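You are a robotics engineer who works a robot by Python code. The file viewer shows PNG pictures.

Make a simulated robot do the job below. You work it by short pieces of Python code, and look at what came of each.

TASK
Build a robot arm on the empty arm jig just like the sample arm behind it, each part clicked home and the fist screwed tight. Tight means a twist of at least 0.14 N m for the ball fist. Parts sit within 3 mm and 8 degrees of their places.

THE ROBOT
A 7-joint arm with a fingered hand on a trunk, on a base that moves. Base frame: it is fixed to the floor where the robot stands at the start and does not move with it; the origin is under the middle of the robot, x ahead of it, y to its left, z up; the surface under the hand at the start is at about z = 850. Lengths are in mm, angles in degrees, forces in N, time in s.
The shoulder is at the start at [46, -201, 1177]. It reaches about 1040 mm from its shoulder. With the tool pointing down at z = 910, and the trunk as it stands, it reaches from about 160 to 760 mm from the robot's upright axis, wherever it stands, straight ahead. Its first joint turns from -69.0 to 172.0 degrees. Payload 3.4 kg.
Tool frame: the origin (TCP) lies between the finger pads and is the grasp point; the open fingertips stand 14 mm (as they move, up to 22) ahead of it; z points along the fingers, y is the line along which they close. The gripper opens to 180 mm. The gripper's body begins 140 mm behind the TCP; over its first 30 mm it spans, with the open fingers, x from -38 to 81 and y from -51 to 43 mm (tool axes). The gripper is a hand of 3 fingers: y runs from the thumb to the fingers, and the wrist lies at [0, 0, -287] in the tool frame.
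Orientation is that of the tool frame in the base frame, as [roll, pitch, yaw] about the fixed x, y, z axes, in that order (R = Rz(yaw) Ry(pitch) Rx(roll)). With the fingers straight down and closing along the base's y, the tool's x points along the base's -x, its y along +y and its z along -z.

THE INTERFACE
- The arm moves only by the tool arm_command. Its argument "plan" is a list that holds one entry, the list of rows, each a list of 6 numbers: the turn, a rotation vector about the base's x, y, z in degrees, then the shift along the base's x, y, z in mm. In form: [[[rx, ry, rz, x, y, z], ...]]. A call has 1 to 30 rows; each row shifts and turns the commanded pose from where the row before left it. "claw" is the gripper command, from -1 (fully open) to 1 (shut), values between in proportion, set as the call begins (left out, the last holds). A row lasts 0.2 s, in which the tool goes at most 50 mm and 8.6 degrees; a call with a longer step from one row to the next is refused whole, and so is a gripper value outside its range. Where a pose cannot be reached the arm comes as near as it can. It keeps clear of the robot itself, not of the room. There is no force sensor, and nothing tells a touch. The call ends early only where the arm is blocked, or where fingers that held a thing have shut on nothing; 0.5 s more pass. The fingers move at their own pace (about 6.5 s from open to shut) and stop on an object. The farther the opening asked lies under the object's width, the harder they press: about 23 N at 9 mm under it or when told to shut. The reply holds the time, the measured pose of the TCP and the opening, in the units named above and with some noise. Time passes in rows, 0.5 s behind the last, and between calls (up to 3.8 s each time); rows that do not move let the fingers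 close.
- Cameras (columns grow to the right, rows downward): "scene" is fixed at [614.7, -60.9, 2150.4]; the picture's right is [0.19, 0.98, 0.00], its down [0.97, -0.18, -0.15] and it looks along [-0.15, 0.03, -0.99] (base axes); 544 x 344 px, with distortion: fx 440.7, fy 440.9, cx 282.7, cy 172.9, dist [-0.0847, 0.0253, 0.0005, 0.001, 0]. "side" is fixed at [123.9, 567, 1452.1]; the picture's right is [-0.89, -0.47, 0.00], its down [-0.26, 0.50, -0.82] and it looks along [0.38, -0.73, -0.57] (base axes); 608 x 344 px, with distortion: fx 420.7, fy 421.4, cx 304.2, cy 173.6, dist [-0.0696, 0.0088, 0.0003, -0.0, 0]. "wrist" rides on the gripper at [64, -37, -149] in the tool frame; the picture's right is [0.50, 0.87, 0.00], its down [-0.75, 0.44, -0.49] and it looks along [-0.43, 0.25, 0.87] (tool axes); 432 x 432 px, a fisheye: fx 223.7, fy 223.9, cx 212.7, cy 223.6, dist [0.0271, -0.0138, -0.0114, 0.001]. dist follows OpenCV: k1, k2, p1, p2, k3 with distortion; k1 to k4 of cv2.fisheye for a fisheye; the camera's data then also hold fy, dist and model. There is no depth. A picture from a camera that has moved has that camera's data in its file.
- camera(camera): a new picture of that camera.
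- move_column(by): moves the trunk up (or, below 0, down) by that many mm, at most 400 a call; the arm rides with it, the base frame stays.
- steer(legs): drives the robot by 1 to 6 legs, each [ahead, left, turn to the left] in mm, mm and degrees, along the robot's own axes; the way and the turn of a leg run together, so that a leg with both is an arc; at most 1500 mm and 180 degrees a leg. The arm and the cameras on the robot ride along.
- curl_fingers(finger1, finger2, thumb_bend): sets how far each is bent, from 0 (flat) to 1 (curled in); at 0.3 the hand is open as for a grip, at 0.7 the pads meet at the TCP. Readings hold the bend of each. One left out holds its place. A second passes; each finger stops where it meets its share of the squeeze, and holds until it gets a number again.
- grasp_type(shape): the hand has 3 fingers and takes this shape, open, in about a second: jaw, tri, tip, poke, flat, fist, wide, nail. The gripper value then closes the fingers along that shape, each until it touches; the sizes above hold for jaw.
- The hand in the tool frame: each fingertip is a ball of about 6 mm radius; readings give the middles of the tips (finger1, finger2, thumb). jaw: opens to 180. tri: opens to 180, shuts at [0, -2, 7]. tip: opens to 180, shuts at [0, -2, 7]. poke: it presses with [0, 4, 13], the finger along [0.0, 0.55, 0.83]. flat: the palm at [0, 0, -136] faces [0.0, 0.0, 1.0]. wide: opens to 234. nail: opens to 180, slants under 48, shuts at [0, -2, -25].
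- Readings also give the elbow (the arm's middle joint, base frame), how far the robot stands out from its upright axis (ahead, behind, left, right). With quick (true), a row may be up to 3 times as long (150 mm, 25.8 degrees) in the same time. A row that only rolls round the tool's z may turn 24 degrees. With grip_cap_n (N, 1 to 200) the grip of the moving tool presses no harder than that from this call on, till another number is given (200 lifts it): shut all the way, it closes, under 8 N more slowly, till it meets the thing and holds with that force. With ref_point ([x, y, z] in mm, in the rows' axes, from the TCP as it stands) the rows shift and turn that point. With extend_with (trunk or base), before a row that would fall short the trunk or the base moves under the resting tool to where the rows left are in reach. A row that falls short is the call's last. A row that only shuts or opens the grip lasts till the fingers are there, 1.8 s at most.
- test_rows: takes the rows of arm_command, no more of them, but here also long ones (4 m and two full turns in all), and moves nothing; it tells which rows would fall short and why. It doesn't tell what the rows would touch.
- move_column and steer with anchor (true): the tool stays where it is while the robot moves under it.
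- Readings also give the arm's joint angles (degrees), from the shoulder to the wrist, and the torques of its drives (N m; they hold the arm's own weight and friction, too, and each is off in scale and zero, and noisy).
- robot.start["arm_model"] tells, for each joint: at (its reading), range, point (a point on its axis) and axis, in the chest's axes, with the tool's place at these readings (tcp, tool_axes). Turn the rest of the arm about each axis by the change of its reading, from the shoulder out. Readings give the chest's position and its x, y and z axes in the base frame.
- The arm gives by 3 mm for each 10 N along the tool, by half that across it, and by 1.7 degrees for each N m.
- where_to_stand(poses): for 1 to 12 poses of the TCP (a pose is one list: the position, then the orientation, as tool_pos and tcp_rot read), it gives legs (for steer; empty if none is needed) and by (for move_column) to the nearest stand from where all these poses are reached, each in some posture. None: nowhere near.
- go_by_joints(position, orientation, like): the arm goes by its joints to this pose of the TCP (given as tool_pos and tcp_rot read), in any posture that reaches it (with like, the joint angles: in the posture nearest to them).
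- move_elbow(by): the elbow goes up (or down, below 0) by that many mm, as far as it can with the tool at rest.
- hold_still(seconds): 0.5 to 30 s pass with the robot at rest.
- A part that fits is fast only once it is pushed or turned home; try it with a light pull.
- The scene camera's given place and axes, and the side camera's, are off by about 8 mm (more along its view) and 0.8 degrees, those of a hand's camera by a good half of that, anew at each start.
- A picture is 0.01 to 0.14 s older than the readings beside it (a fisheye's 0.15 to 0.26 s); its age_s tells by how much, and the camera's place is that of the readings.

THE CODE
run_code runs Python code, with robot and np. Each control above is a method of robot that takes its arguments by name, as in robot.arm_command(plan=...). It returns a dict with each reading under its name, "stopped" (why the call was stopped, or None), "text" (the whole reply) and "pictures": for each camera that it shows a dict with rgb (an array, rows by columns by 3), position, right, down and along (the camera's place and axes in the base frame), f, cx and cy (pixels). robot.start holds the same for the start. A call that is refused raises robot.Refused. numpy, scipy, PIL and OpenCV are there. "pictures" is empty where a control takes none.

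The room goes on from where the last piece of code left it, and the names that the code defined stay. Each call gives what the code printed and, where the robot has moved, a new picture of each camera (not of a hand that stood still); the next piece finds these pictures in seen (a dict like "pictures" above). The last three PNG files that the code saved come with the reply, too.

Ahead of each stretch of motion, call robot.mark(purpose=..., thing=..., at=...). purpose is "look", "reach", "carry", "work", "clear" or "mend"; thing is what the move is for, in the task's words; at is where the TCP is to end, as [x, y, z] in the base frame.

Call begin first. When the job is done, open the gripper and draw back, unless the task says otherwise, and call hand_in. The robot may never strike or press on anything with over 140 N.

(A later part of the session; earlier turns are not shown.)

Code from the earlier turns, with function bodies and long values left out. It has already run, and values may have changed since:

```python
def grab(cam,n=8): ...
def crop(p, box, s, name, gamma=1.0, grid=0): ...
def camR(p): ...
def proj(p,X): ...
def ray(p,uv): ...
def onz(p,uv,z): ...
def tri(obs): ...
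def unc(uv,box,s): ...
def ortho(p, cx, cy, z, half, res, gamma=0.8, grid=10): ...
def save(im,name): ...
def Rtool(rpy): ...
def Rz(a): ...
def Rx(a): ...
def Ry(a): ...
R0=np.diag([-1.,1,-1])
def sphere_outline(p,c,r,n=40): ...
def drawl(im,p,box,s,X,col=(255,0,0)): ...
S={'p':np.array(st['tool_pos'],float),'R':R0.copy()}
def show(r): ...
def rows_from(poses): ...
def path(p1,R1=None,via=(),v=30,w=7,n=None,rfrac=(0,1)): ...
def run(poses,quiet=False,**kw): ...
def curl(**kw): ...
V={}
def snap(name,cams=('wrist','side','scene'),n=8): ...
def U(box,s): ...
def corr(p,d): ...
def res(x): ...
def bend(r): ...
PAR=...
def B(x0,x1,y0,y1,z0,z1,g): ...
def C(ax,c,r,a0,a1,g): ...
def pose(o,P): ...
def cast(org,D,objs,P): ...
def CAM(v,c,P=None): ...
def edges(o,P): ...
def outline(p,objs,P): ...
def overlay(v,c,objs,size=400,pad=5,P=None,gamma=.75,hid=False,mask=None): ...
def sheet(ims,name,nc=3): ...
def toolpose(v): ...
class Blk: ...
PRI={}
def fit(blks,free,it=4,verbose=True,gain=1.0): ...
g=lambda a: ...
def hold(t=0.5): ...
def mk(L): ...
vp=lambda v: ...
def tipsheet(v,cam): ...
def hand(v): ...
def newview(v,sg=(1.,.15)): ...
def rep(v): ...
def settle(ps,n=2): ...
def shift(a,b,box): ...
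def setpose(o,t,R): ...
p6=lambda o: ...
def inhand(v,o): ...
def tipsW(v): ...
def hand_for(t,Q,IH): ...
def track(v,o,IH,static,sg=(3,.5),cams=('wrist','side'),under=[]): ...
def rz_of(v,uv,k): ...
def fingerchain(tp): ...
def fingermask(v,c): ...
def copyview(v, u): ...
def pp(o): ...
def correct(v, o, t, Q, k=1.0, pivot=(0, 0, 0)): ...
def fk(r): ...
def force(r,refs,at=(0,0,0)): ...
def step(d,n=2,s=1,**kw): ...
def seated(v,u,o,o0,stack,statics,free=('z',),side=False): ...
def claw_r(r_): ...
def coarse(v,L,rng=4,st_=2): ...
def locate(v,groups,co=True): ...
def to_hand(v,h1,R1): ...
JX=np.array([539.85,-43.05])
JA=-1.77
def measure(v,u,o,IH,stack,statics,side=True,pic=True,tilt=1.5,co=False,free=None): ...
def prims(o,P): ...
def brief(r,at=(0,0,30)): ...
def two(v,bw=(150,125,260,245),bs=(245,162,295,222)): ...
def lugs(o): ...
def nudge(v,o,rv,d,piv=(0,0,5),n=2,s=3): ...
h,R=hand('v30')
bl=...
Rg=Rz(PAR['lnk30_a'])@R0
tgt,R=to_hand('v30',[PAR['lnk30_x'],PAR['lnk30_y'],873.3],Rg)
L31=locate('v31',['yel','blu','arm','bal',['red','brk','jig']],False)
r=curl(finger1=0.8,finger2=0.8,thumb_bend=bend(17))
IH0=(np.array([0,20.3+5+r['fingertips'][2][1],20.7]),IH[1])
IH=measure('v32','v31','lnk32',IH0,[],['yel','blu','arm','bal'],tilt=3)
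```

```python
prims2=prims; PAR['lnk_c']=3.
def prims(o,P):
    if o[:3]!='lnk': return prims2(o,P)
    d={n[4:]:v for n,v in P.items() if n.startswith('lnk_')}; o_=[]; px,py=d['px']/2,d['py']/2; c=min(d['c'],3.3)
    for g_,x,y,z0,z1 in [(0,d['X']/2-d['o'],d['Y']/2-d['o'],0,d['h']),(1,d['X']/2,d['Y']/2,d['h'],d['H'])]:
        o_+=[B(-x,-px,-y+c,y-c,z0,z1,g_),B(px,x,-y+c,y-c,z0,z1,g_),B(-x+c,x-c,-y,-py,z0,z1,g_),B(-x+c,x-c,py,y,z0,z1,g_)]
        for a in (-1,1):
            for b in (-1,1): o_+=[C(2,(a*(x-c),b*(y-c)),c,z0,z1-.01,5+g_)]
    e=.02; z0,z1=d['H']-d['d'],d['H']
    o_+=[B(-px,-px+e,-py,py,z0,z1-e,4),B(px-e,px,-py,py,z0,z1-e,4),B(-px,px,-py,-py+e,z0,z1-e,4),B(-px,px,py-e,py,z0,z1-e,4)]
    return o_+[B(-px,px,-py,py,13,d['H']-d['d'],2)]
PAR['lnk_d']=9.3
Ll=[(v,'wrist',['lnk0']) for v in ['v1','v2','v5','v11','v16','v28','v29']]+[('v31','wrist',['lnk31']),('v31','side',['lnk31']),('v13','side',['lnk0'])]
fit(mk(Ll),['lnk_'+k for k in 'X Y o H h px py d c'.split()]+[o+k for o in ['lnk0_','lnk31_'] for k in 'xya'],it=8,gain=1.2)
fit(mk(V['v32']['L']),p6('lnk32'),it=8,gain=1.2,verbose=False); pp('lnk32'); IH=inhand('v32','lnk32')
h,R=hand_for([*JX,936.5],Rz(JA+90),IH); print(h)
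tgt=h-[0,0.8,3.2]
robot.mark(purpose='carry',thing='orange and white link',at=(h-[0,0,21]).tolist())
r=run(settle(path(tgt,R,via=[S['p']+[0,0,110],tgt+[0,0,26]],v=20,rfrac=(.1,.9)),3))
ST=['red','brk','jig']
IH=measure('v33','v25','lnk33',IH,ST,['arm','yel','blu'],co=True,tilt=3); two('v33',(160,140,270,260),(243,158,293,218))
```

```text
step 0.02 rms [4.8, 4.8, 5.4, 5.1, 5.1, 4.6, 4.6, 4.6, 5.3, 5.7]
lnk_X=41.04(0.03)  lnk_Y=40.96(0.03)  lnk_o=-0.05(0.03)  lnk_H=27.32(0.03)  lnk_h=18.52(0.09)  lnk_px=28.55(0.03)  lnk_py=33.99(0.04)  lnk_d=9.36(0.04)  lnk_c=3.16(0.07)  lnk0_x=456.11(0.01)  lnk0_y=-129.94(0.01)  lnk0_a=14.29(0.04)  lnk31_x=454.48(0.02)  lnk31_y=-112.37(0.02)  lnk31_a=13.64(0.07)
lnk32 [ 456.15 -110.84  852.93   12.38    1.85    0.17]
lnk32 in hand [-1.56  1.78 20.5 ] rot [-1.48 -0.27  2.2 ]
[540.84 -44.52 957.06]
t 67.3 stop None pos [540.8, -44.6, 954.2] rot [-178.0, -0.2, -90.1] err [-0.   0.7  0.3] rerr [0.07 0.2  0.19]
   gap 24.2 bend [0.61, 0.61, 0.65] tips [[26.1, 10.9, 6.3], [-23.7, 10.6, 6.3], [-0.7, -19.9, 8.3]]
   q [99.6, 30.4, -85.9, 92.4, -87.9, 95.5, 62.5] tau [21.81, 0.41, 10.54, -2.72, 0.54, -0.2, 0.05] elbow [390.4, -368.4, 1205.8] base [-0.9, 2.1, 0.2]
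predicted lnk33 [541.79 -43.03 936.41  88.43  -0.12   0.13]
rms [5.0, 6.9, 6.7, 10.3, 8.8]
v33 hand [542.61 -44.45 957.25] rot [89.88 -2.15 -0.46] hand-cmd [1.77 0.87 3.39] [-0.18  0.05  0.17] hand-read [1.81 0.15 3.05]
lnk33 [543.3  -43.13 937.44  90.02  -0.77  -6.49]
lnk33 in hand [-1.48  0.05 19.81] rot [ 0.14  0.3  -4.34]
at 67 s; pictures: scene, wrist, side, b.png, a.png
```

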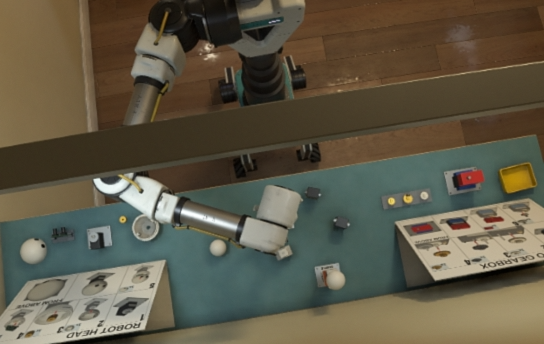

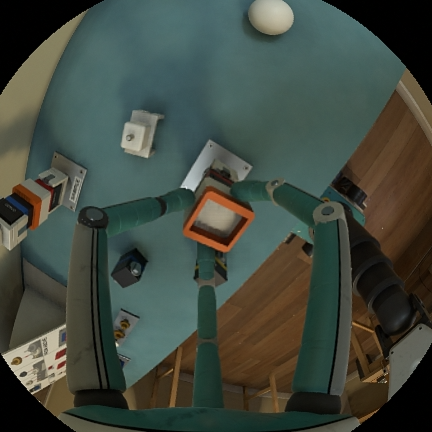

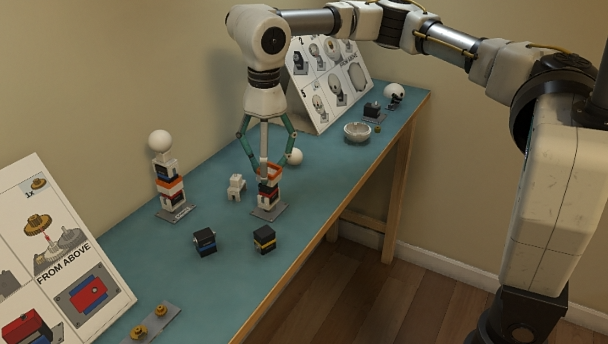

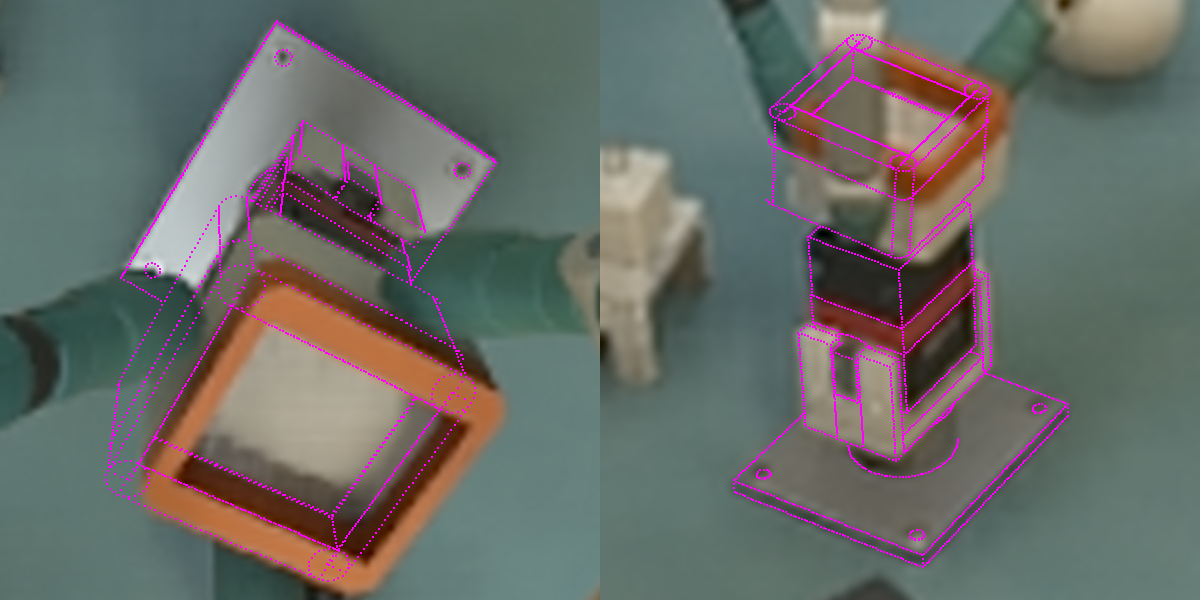

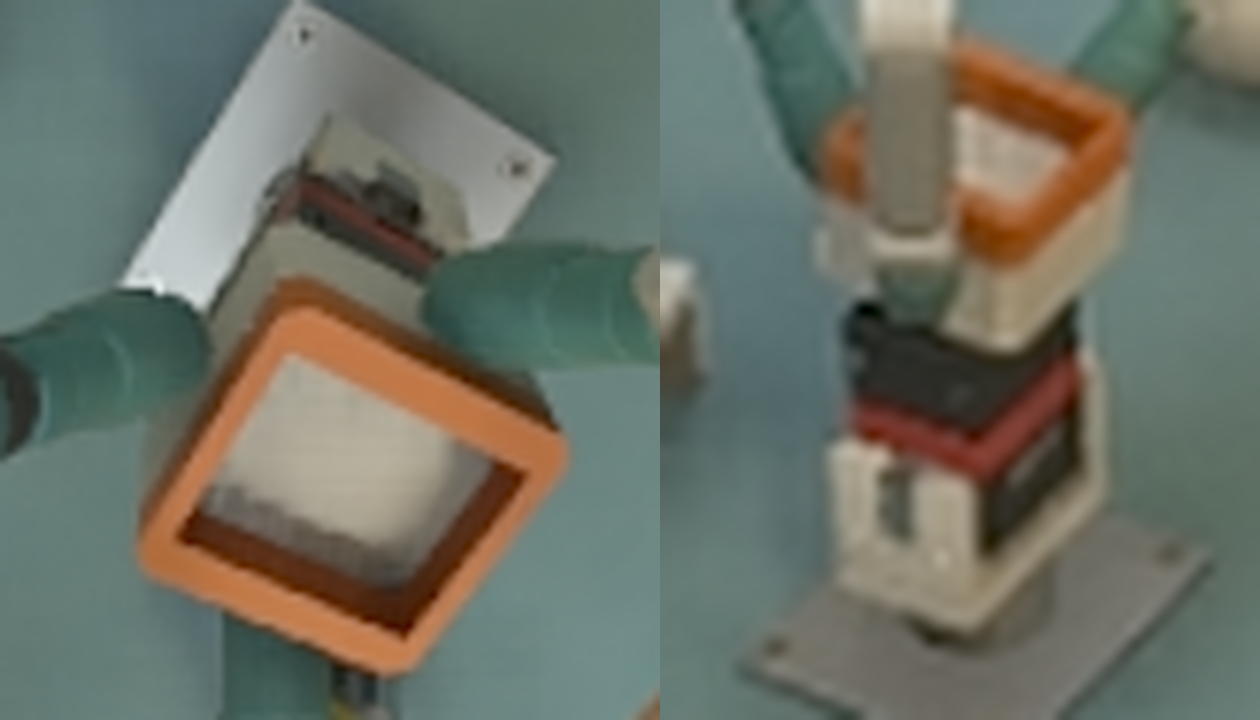

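```python
def refit(v,o,IH,offs,stack,tilt=4):
    h,R=hand(v); best=None
    for n in p6(o): PRI.pop(n,None)
    for d in offs:
        setpose(o,h+R@(IH[0]+np.array(d,float)),R@IH[1]); bl=mk([(v,'wrist',[o]+stack,2,5,1.,None,[o])]); fit(bl,p6(o),it=7,gain=1.3,verbose=False)
        if best is None or bl[0].rms<best[0]: best=(bl[0].rms,pose(o,PAR),d)
    setpose(o,*best[1])
    for k in range(2): bl=mk(V[v]['L']); fit(bl,vp(v)+p6(o),it=6,gain=1.3,verbose=False)
    print('rms',[round(float(b.rms),1) for b in bl],best[2]); rep(v); pp(o)
    sheet([overlay(v,'wrist',[o]+stack,size=600,pad=4),overlay(v,'side',[o]+stack,size=600,pad=4)],'b.png',2)
    return inhand(v,o)
V['v33']['L']+=[('v33','wrist',['bal'])]
IH=refit('v33','lnk33',inhand('v32','lnk32'),[(0,3,0),(0,5,0),(-2,4,0),(2,4,0)],ST)
```

```text
lnk32 in hand [-1.56  1.78 20.5 ] rot [-1.48 -0.27  2.2 ]
rms [5.1, 6.7, 7.1, 5.8, 6.3, 4.5] (0, 5, 0)
v33 hand [542.36 -44.31 956.98] rot [89.78 -2.23 -0.41] hand-cmd [1.52 1.01 3.12] [-0.12 -0.03  0.07] hand-read [1.56 0.29 2.78]
lnk33 [537.5  -43.15 937.23  89.74  -0.56  -6.79]
lnk33 in hand [-1.28  5.62 19.54] rot [-0.05  0.14 -4.56]
at 67 s; pictures: b.png
```

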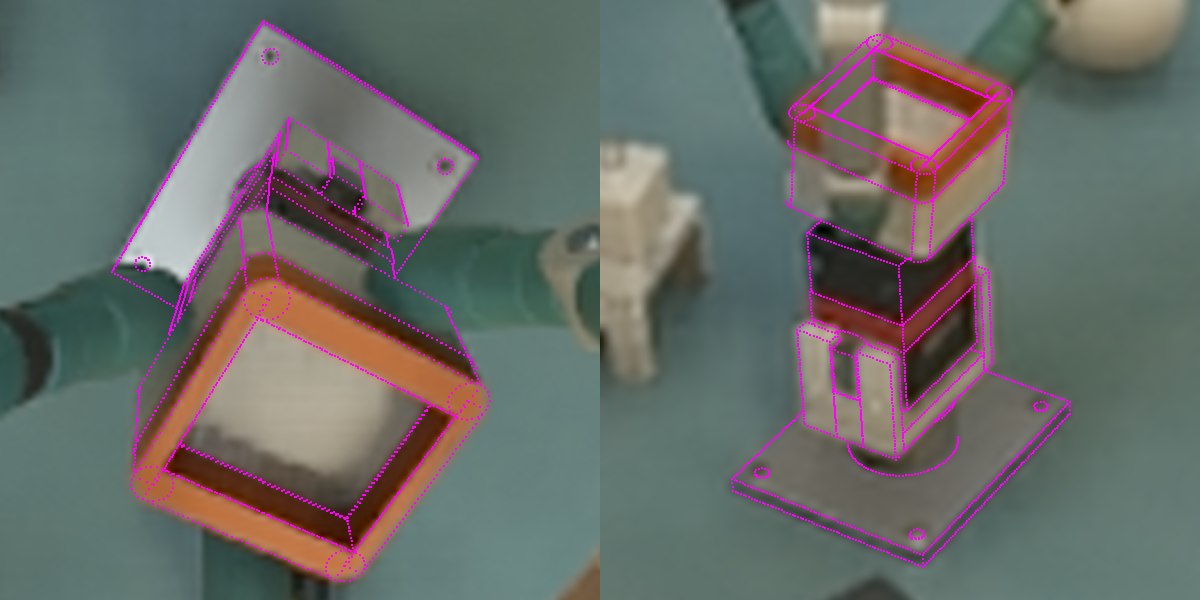

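```python
tgt,R=correct('v33','lnk33',[539.85,-43.1,931.8],Rz(JA+90),1.0)
r=run(settle(path(tgt,R,n=4),3))
IH=measure('v34','v33','lnk34',IH,ST,['arm','bal','blu'],tilt=3); two('v34',(160,140,270,260),(243,158,293,218))
def corners(o,hx,hy,z,ref):
    t,Q=pose(o,PAR); t2,Q2=ref; c=np.array([[a*hx,b*hy,z] for a,b in [(1,1),(1,-1),(-1,1),(-1,-1)]])
    print('corner errors (base)',(c@Q.T+t-(c@Q2.T+t2)).round(1).tolist())
corners('lnk34',16.2,13.7,0,(np.array([539.85,-43.1,928.4]),Rz(JA+90)))
```

```text
shift [ 4.61 -0.33 -6.15] turn [ 0.65  6.78 -1.51]
t 68.7 stop None pos [544.9, -46.1, 946.8] rot [175.7, 0.4, -91.7] err [-0.5 -0.4 -0.9] rerr [ 0.14 -0.29  0.1 ]
   gap 24.2 bend [0.61, 0.61, 0.65] tips [[26.1, 10.9, 6.3], [-23.7, 10.6, 6.3], [-0.7, -19.9, 8.3]]
   q [97.9, 28.8, -86.0, 85.7, -84.2, 97.5, 59.1] tau [23.51, -0.79, 11.14, -2.21, 0.58, -0.32, 0.09] elbow [397.2, -358.0, 1196.7] base [-0.9, 2.1, 0.2]
predicted lnk34 [538.99 -44.55 930.67  88.31   0.22  -0.17]
rms [5.5, 4.6, 7.3, 5.7, 6.4]
v34 hand [546.11 -46.13 949.72] rot [88.35  4.48  0.48] hand-cmd [ 0.67 -0.48  2.01] [ 0.1  -0.1   0.16] hand-read [ 1.21 -0.03  2.92]
lnk34 [539.21 -44.64 930.89  88.29   0.1   -0.31]
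lnk34 in hand [-1.17  5.44 19.32] rot [-0.07  0.24 -4.8 ]
corner errors (base) [[-0.7, -1.6, 2.4], [-0.7, -1.5, 2.6], [-0.6, -1.6, 2.4], [-0.6, -1.5, 2.5]]
at 69 s; pictures: scene, wrist, side, b.png, a.png
```

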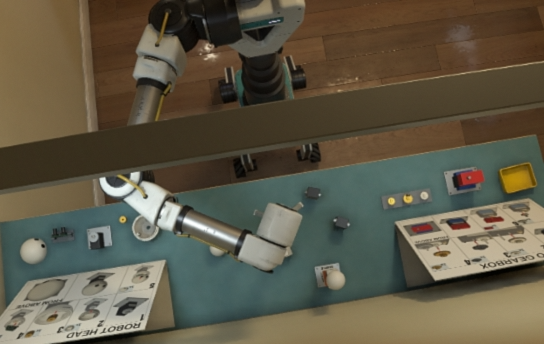

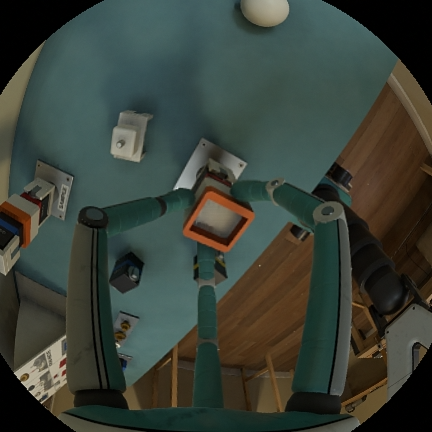

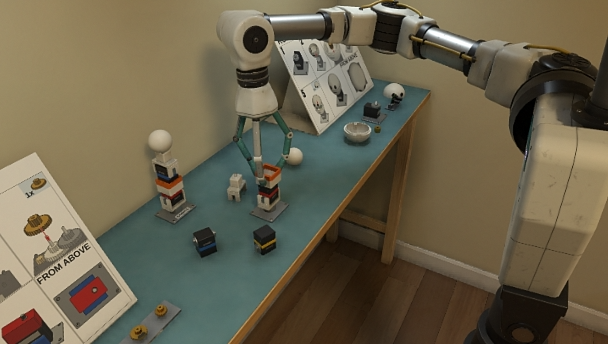

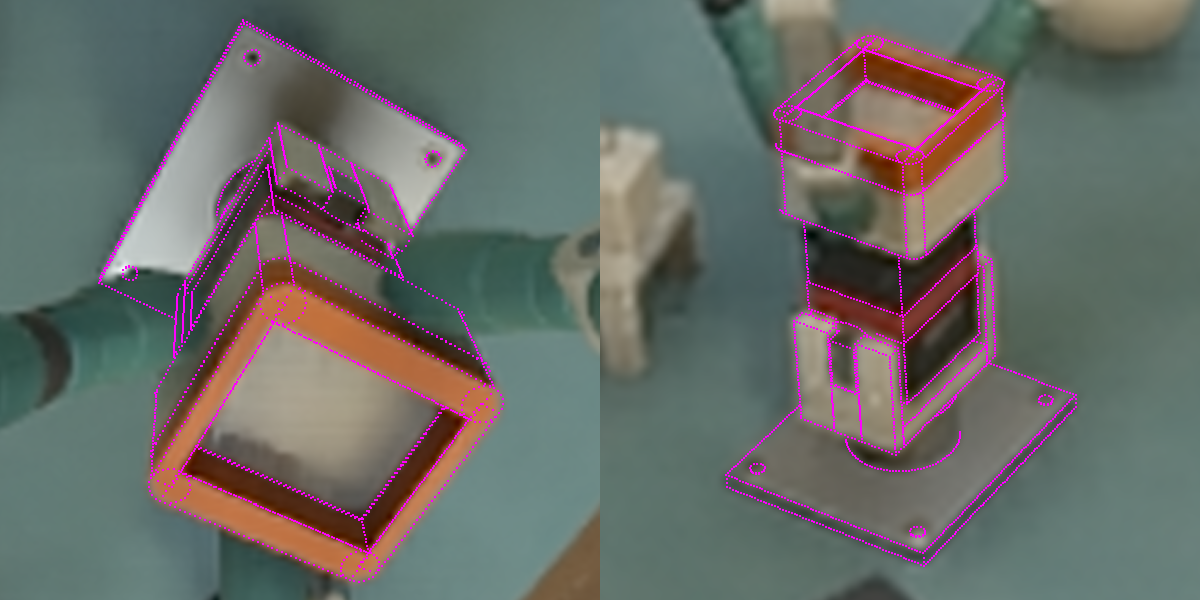

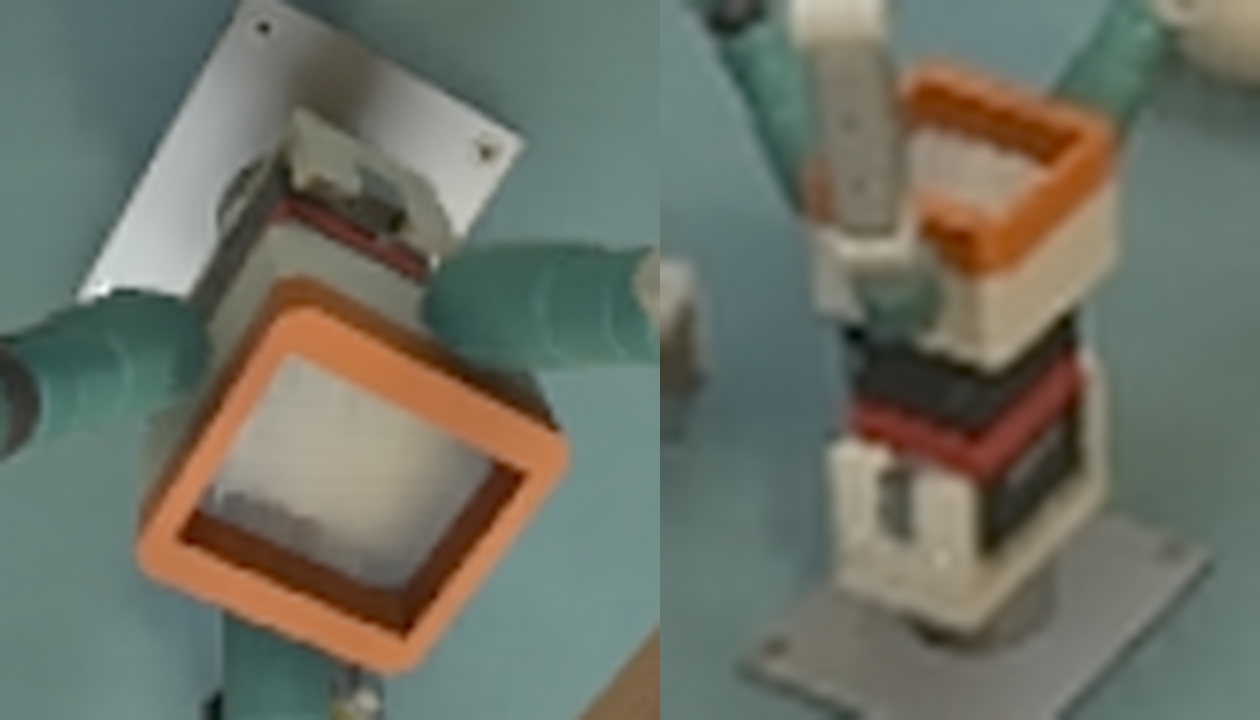

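```python
REF=[V['v33']['r'],V['v34']['r']]
robot.mark(purpose='work',thing='orange and white link',at=[546.5,-44.6,934])
r=step([0.65,1.5,-1.3],n=2,s=2)
IH=measure('v35','v34','lnk35',IH,ST,['arm','bal','blu'],tilt=3)
e=pose('lnk35',PAR)[0][:2]-[539.85,-43.1]; print(e)
if np.abs(e).max()<0.9:
    p=S['p'].copy(); d=np.r_[-e,0]
    r=run(settle([(p+d+[0,0,z],S['R']) for z in (-.5,-2,-3.5,-5)],2),quiet=True); brief(r)
    IH=measure('v36','v35','lnk36',IH,ST,['arm','bal','blu'],tilt=3)
```

```text
t 69.6 cmd [546.09 -44.15 946.41] pos [545.1, -44.6, 947.2] err [-1.  -0.4  0.8] F [ 0.3  0.3 -0.5] tips [[26.1, 10.9, 6.3], [-23.7, 10.6, 6.3], [-0.7, -19.9, 8.3]] None
predicted lnk35 [539.96 -43.29 930.84  88.3   -0.18   0.41]
rms [5.3, 4.8, 6.8, 5.6, 6.5]
v35 hand [546.91 -44.71 949.44] rot [88.35  5.09  0.22] hand-cmd [ 0.81 -0.56  3.03] [-0.16  0.5   0.15] hand-read [ 1.81 -0.11  2.24]
lnk35 [539.73 -43.25 930.56  88.3   -0.15   0.36]
lnk35 in hand [-1.23  5.51 19.45] rot [-0.05  0.24 -4.74]
[-0.12 -0.15]
t 71.0 cmd [546.21 -44.   941.41] pos [546.0, -43.5, 942.2] err [-0.2  0.5  0.8] F [ 0.4  0.2 -0.1] tips [[26.1, 10.9, 6.3], [-23.7, 10.6, 6.3], [-0.7, -19.9, 8.3]] None
predicted lnk36 [539.89 -43.25 925.94  88.31  -0.23   0.34]
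rms [5.3, 4.9, 7.5, 5.8, 6.5]
v36 hand [546.91 -44.78 944.75] rot [88.35  4.97  0.2 ] hand-cmd [ 0.7  -0.79  3.34] [-0.19  0.39  0.15] hand-read [ 0.91 -1.28  2.55]
lnk36 [539.78 -43.28 925.87  88.4   -0.07   0.18]
lnk36 in hand [-1.29  5.5  19.43] rot [ 0.04  0.13 -4.79]
at 71 s; pictures: scene, wrist, side, b.png
```

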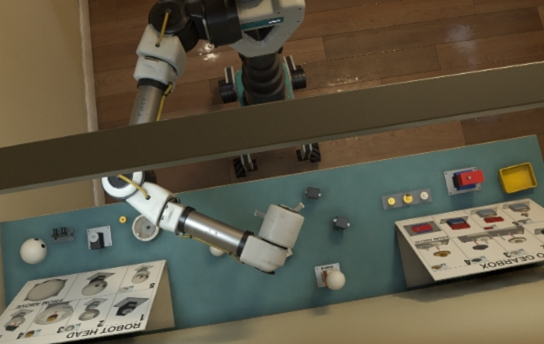

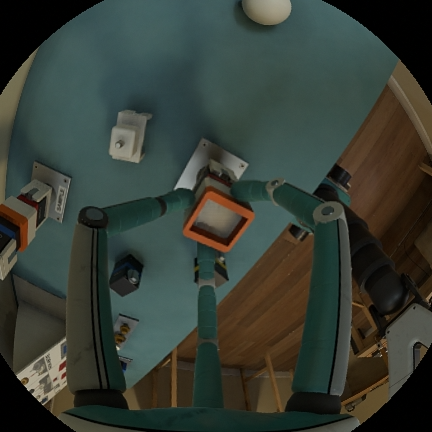

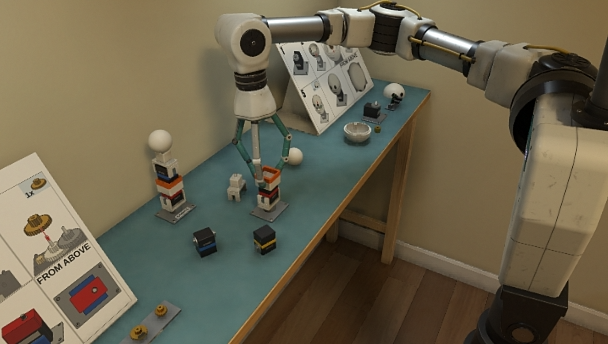

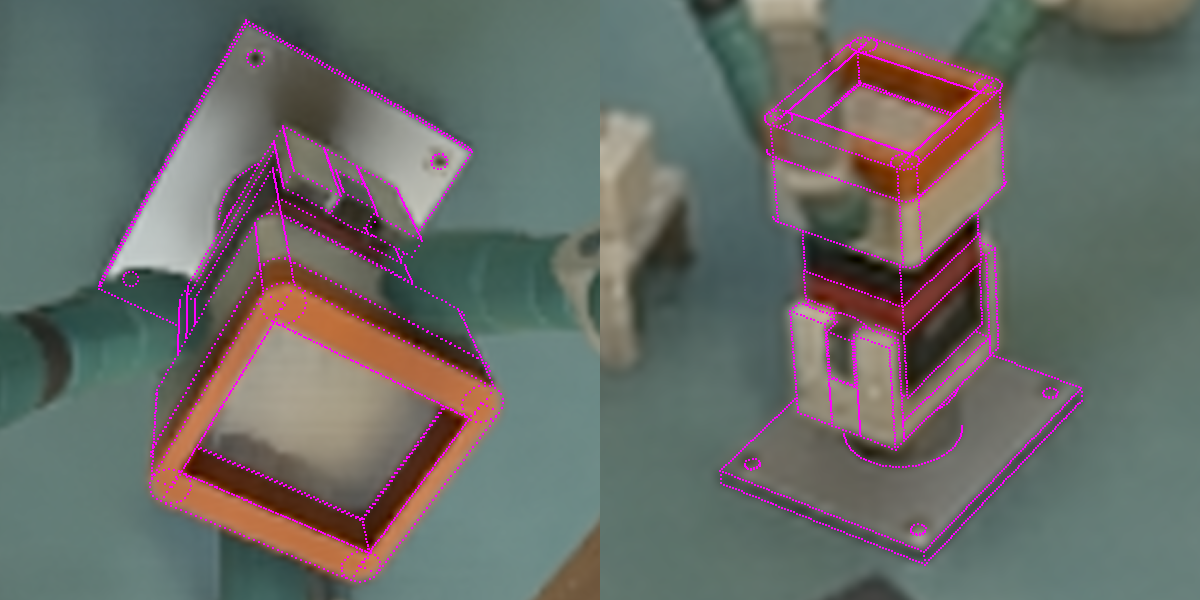

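```python
r=step([0,0,-12],n=4,s=0)
for k in range(3):
    r=step([0,0,-2.2],n=1,s=0)
    if force(r,REF)[2]>12: break
IH=measure('v37','v36','lnk37',IH,ST,['arm','bal','blu'],tilt=3)
```

```text
t 72.4 cmd [546.21 -44.   929.41] pos [545.0, -42.8, 931.1] err [-1.2  1.2  1.7] F [ 0.2 -0.4  4.6] tips [[26.1, 10.9, 6.3], [-23.7, 10.6, 6.3], [0.3, -19.2, 7.0]] None
t 72.7 cmd [546.21 -44.   927.21] pos [547.1, -43.0, 930.9] err [0.9 1.  3.7] F [ 1.6 -0.3  5.5] tips [[26.1, 10.9, 6.3], [-23.7, 10.6, 6.3], [-0.8, -17.5, 7.0]] None
t 73.1 cmd [546.21 -44.   925.01] pos [547.1, -43.2, 929.9] err [0.9 0.8 4.9] F [ 2.4 -1.3 11.1] tips [[25.1, 11.0, 6.2], [-23.9, 11.8, 6.1], [0.7, -17.1, 7.2]] None
t 73.8 cmd [546.21 -44.   922.81] pos [546.8, -43.1, 927.5] err [0.6 0.9 4.7] F [ 2.8 -0.  12.3] tips [[25.1, 11.0, 6.2], [-23.9, 11.8, 6.1], [-0.4, -15.9, 7.4]] None
predicted lnk37 [541.02 -42.79 912.09  88.37   0.03  -0.06]
rms [5.4, 4.8, 6.4, 9.6, 8.0]
v37 hand [548.13 -44.34 931.13] rot [88.33  4.82  0.29] hand-cmd [ 1.92 -0.34  8.33] [-0.09  0.24  0.13] hand-read [ 1.33 -1.24  3.63]
lnk37 [542.53 -41.39 912.01  88.34   0.99  -0.64]
lnk37 in hand [-2.73  4.06 19.55] rot [-0.   -0.86 -5.44]
at 74 s; pictures: scene, wrist, side, b.png
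```

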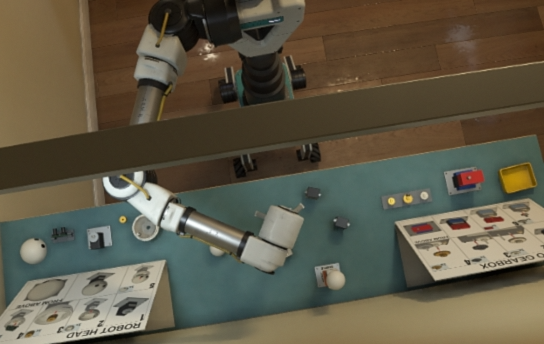

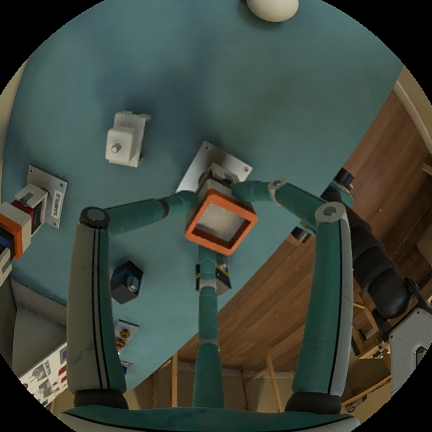

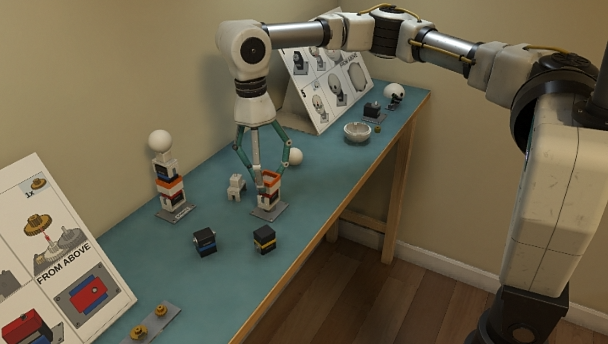

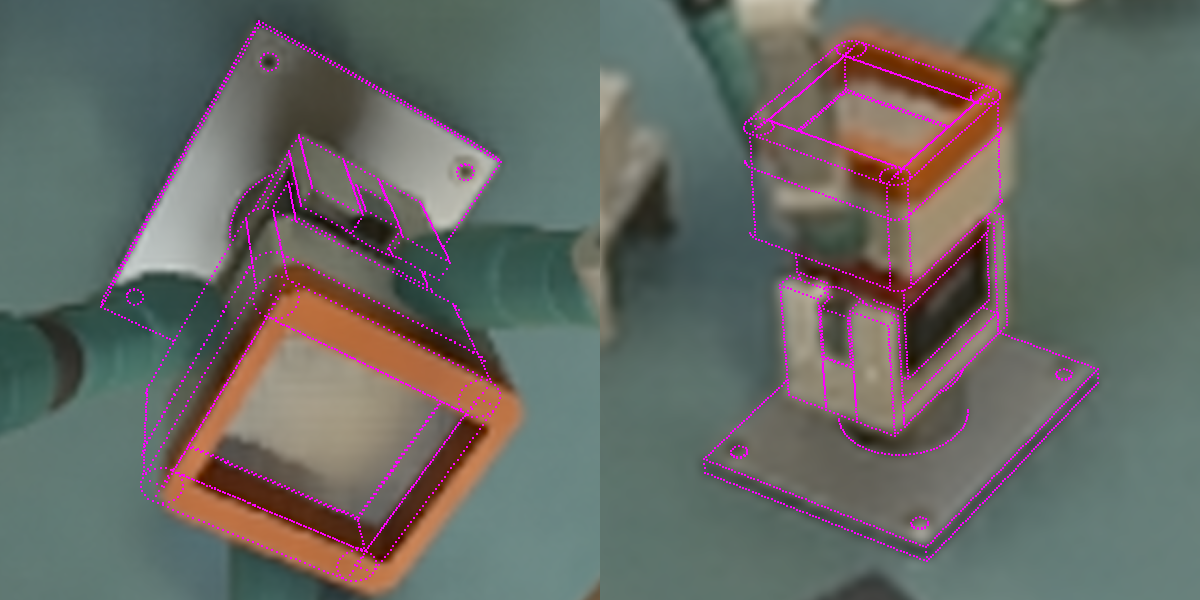

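```python
def fromseat(v,o,t,Q,stack):
    h,R=hand(v); IHs=(R.T@(np.array(t)-h),R.T@Q); return refit(v,o,IHs,[(0,0,0),(0,0,-2)],stack)
IH=fromseat('v37','lnk37',[539.85,-43.1,915.3],Rz(JA+90),ST)
r=step([-0.5,0,8.5],n=4,s=1)
IH=measure('v38','v37','lnk38',IH,ST,['arm','bal','blu'],tilt=3)
IH=fromseat('v38','lnk38',[539.85,-43.1,915.3],Rz(JA+90),ST)
```

```text
rms [5.4, 4.8, 6.4, 5.5, 6.4] (0, 0, -2)
v37 hand [548.22 -44.32 931.13] rot [88.34  4.93  0.29] hand-cmd [ 2.   -0.33  8.33] [-0.09  0.35  0.14] hand-read [ 1.42 -1.22  3.63]
lnk37 [539.63 -43.17 915.76  88.69  -0.09   0.04]
lnk37 in hand [-0.87  7.26 16.06] rot [ 0.34  0.24 -4.91]
t 74.8 cmd [545.71 -44.   931.31] pos [546.0, -42.3, 928.4] err [ 0.3  1.7 -2.9] F [ 3.8  1.7 -2.6] tips [[25.1, 11.0, 6.2], [-23.9, 11.8, 6.1], [0.0, -17.2, 6.8]] None
predicted lnk38 [539.63 -43.31 916.27  88.62   0.    -0.04]
rms [5.4, 4.5, 6.9, 5.5, 6.4]
v38 hand [548.05 -44.58 931.58] rot [88.27  4.75  0.42] hand-cmd [ 2.34 -0.58  0.28] [0.03 0.17 0.07] hand-read [ 2.05 -2.28  3.18]
lnk38 [539.57 -43.23 915.79  88.67   0.03  -0.2 ]
lnk38 in hand [-1.02  7.18 16.45] rot [ 0.4   0.24 -4.96]
rms [5.4, 4.5, 7.0, 5.5, 6.4] (0, 0, 0)
v38 hand [548.02 -44.61 931.59] rot [88.27  4.73  0.42] hand-cmd [ 2.31 -0.61  0.28] [0.03 0.15 0.08] hand-read [ 2.02 -2.31  3.19]
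lnk38 [539.55 -43.26 915.79  88.68   0.03  -0.21]
lnk38 in hand [-1.01  7.17 16.45] rot [ 0.4   0.24 -4.95]
at 75 s; pictures: scene, wrist, side, b.png
```

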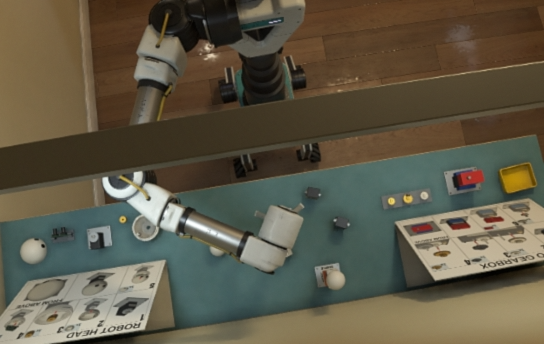

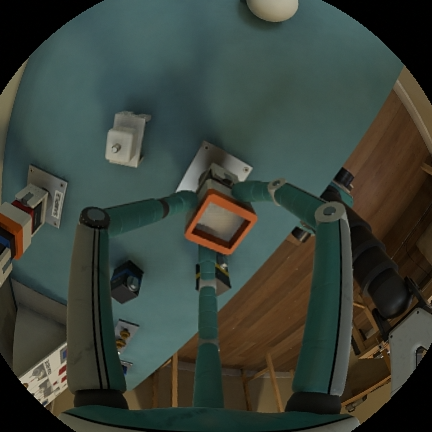

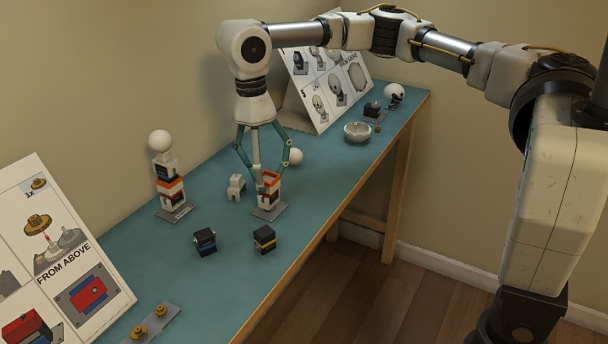

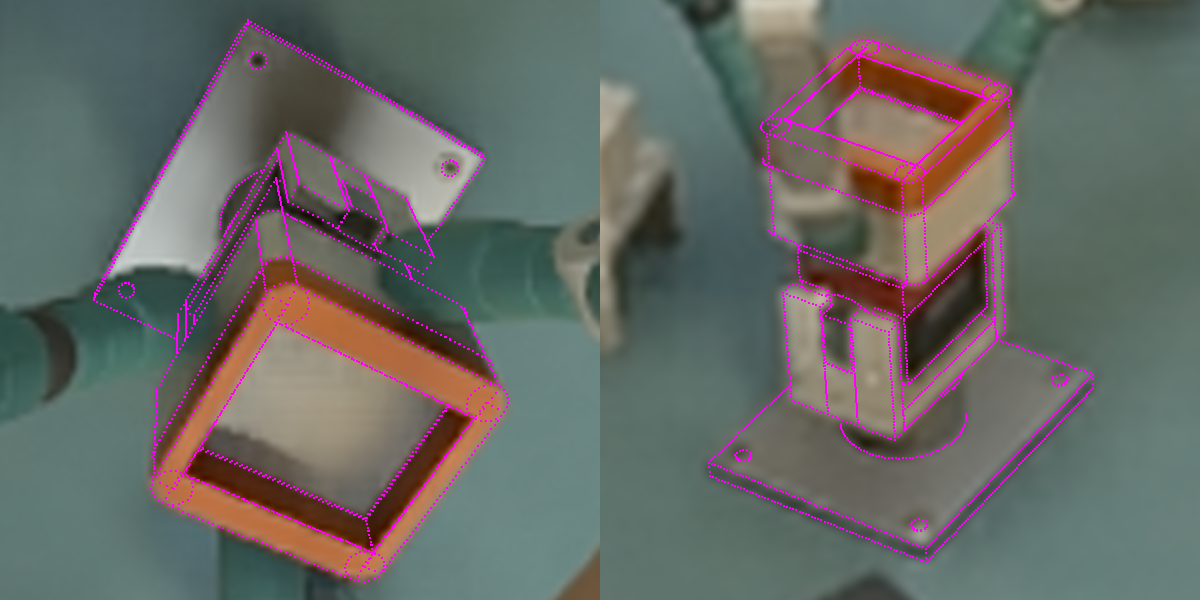

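```python
r=step([1.3,0.2,1.6],n=1,s=1)
IH=measure('v39','v38','lnk39',IH,ST,['arm','bal','blu'],tilt=3)
```

```text
t 75.3 cmd [547.01 -43.8  932.91] pos [546.9, -43.4, 929.7] err [-0.1  0.4 -3.2] F [ 1.5  1.  -6. ] tips [[25.1, 11.0, 6.2], [-23.9, 11.8, 6.1], [0.0, -17.2, 6.8]] None
predicted lnk39 [539.64 -43.38 916.68  88.7   -0.04   0.01]
rms [5.2, 5.0, 7.2, 5.5, 6.5]
v39 hand [548.16 -44.77 932.38] rot [88.28  4.97  0.4 ] hand-cmd [ 1.15 -0.98 -0.53] [0.01 0.39 0.09] hand-read [ 1.26 -1.37  2.68]
lnk39 [539.66 -43.21 915.81  88.69  -0.12   0.11]
lnk39 in hand [-1.24  7.07 17.26] rot [ 0.4   0.37 -4.87]
at 75 s; pictures: scene, wrist, side, b.png
```

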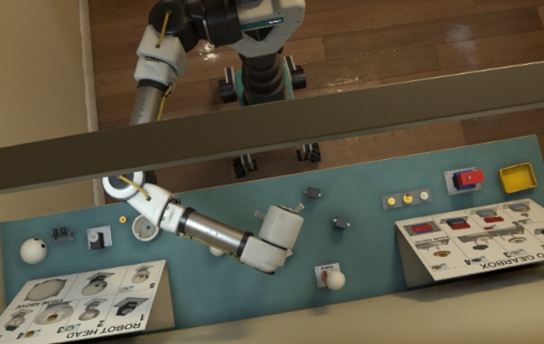

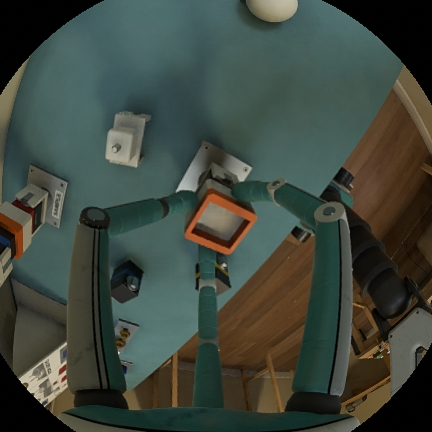

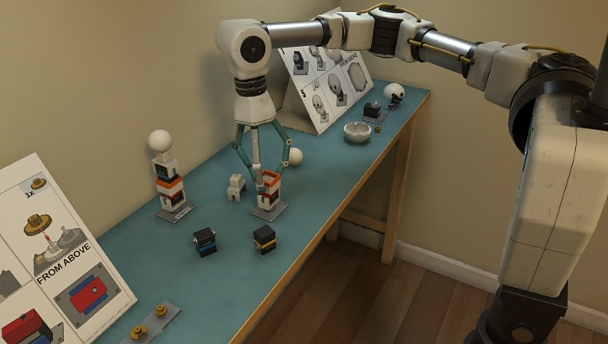

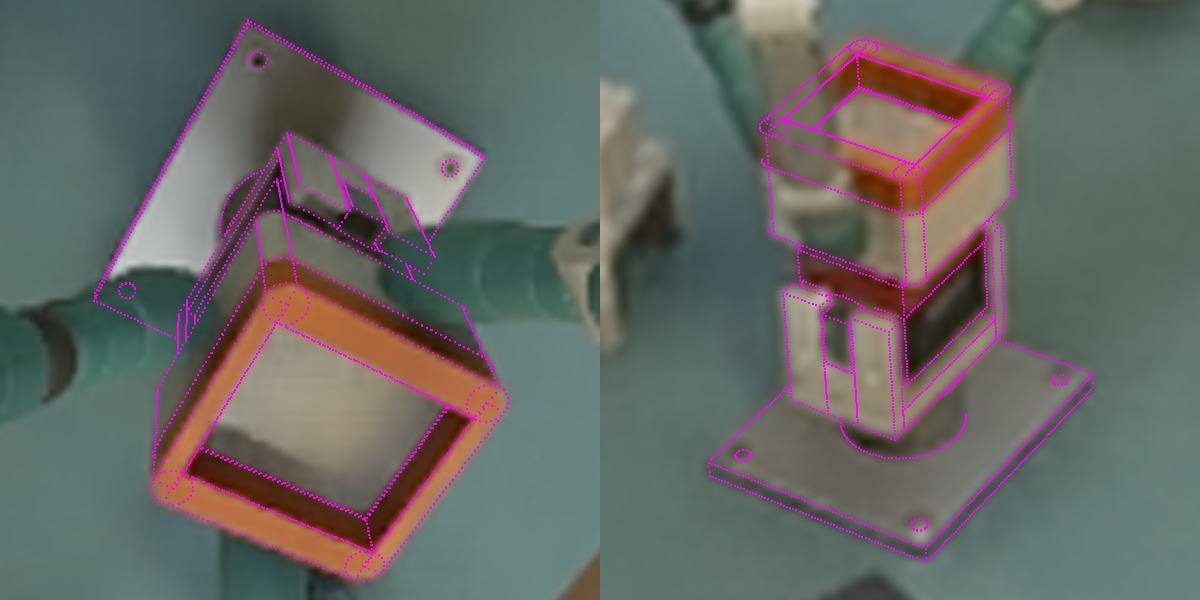

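```python
setpose('lnk',[539.75,-43.15,915.8],Rz(JA+90.2))
robot.mark(purpose='clear',thing='orange and white link',at=[546,-40,985])
r=curl(finger1=bend(36),finger2=bend(36),thumb_bend=bend(35))
assert min(np.hypot(t[0],t[1]) for t in r['fingertips'])>31
Rg=Rz(PAR['blu_a']+180)@R0; goal=np.array([PAR['blu_x'],PAR['blu_y'],PAR['zt']+35+7])-3*Rg[:,1]
tgt=goal+[0,0,38]-[0,-.5,3]
ps=path(tgt,Rg,via=[S['p']+[0,0,38],S['p']+[0,0,58],[tgt[0]-15,tgt[1],988]],v=24,rfrac=(.2,.8))
print(robot.test_rows(plan=[rows_from(ps+[(goal,Rg)])])['text'])
print('camera to sample ball',min(np.linalg.norm(p+R@[70,-41,-160]-[722,60,1033]) for p,R in ps+[(goal,Rg)]))
robot.mark(purpose='reach',thing='blue servo',at=goal.tolist())
r=run(settle(ps,3))
ST=['lnk','red','brk','jig']
newview('v40'); copyview('v40','v39'); L40=locate('v40',['blu','yel','arm',ST]); inhand('v40','blu')
sheet([overlay('v40','wrist',o) for o in [['blu'],ST,['yel']]],'a.png')
```

```text
t 76.2 stop None pos [546.0, -42.2, 932.5] rot [175.1, 0.3, -91.8] err [-1.   1.6 -0.4] rerr [ 0.05  0.31 -0.  ]
   gap 49.0 bend [0.56, 0.56, 0.57] tips [[33.5, 18.6, 7.4], [-33.5, 17.9, 6.9], [0.5, -34.9, 7.6]]
   q [96.7, 28.3, -86.4, 84.8, -84.8, 96.8, 58.7] tau [22.91, -1.3, 10.16, -1.49, 0.58, -0.23, -0.11] elbow [400.4, -354.2, 1191.3] base [-0.9, 2.1, 0.2]
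every row is in reach
fingertips at the last pose, as now bent (base frame): [[605.0, 95.0, 888.0], [546.0, 127.0, 888.0], [600.0, 159.0, 888.0]]
camera to sample ball 92.64797991187982
t 80.3 stop None pos [583.1, 128.5, 931.3] rot [-180.0, 0.1, -28.5] err [-0.9  0.9  1.7] rerr [ 0.05  0.09 -0.07]
   gap 49.0 bend [0.56, 0.56, 0.57] tips [[33.0, 18.9, 7.4], [-33.5, 17.9, 6.9], [-0.5, -36.0, 7.0]]
   q [97.6, 3.6, -87.2, 63.5, -89.2, 93.8, -1.5] tau [25.05, 0.02, 10.42, -1.85, 0.44, -0.34, 0.01] elbow [431.4, -190.9, 1196.6] base [-0.9, 2.1, 0.2]
[6.0, 6.3, 8.9, 5.9]
v40 hand [585.32 127.08 932.48] rot [151.44   0.06  -0.08] hand-cmd [ 1.27 -0.56  2.84] [-0.08  0.06 -0.13] hand-read [ 2.22 -1.42  1.18]
blu in hand [-1.12  3.42 79.85] rot [-179.87    0.01   -0.1 ]
at 80 s; pictures: scene, wrist, side, a.png
```

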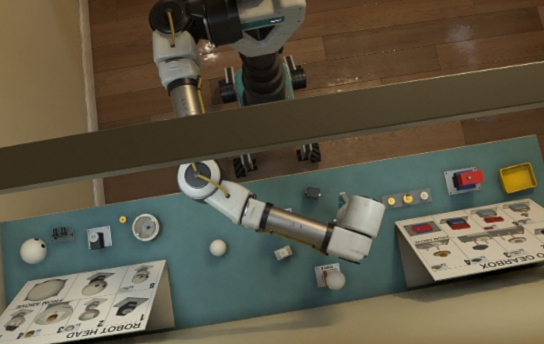

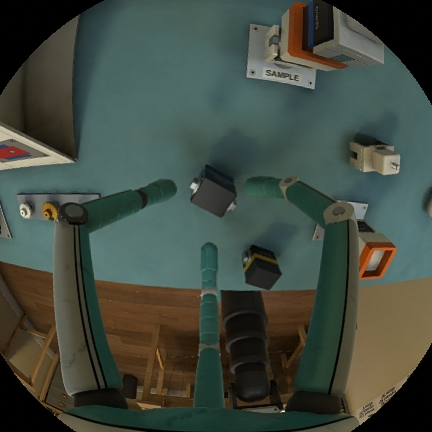

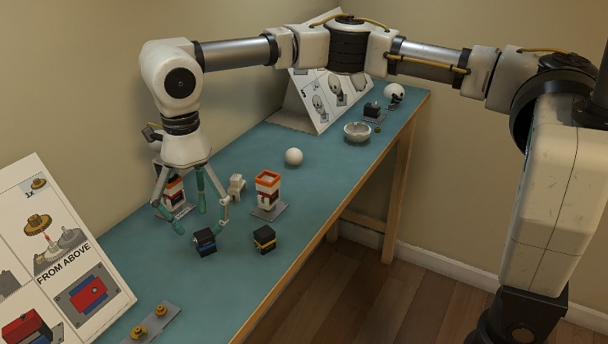

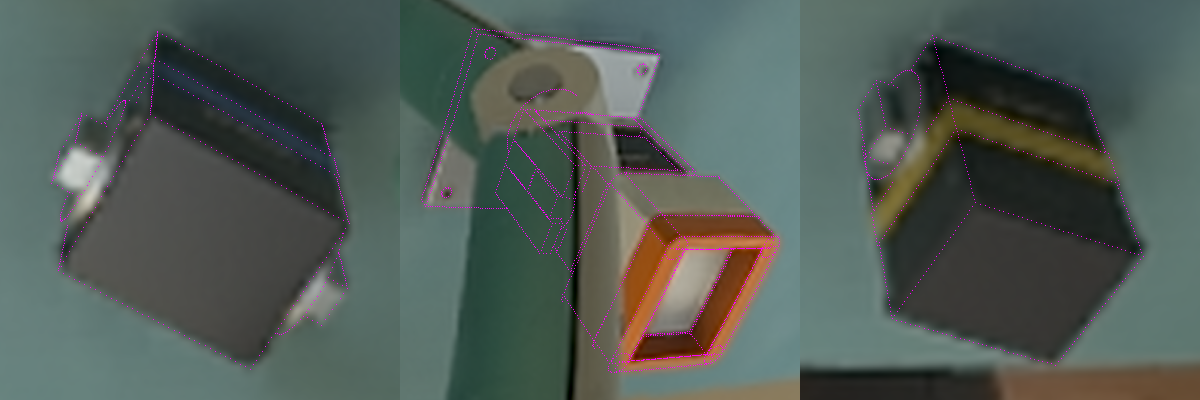

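```python
goal=goal+1.2*Rg[:,0]
tgt,R=to_hand('v40',goal,Rg)
r=run(settle(path(tgt,R,v=12),2))
newview('v41'); copyview('v41','v40'); L41=locate('v41',['blu','yel','arm',ST],False)
fit(mk(L41+L40+[('v41','side',['blu'])]),vp('v41')+vp('v40')+['blu_x','blu_y','blu_a'],it=6,gain=1.2,verbose=False); pp('blu'); IH=inhand('v41','blu')
crop(V['v41']['wrist'],(150,150,280,270),8,'a.png',.7)
```

```text
t 81.8 stop None pos [583.6, 127.5, 892.6] rot [-180.0, 0.2, -28.5] err [-0.2  0.4  0.8] rerr [ 0.01  0.24 -0.2 ]
   gap 49.0 bend [0.56, 0.56, 0.57] tips [[33.0, 18.9, 7.4], [-33.5, 17.9, 6.9], [-0.5, -36.0, 7.0]]
   q [94.7, 4.0, -88.7, 64.3, -91.0, 91.0, -1.2] tau [24.67, -0.74, 9.82, -0.48, 0.41, -0.27, 0.07] elbow [433.4, -198.1, 1176.6] base [-0.9, 2.1, 0.2]
[6.2, 6.8, 8.8, 6.6]
v41 hand [584.28 125.61 894.96] rot [151.47   0.13  -0.16] hand-cmd [ 0.45 -1.51  3.16] [-0.24  0.19 -0.23] hand-read [ 0.68 -1.89  2.36]
blu [582.74 124.46    nan -28.65    nan    nan]
blu in hand [-0.92  1.62 42.36] rot [179.93   0.05  -0.18]
at 82 s; pictures: scene, wrist, side, a.png
```

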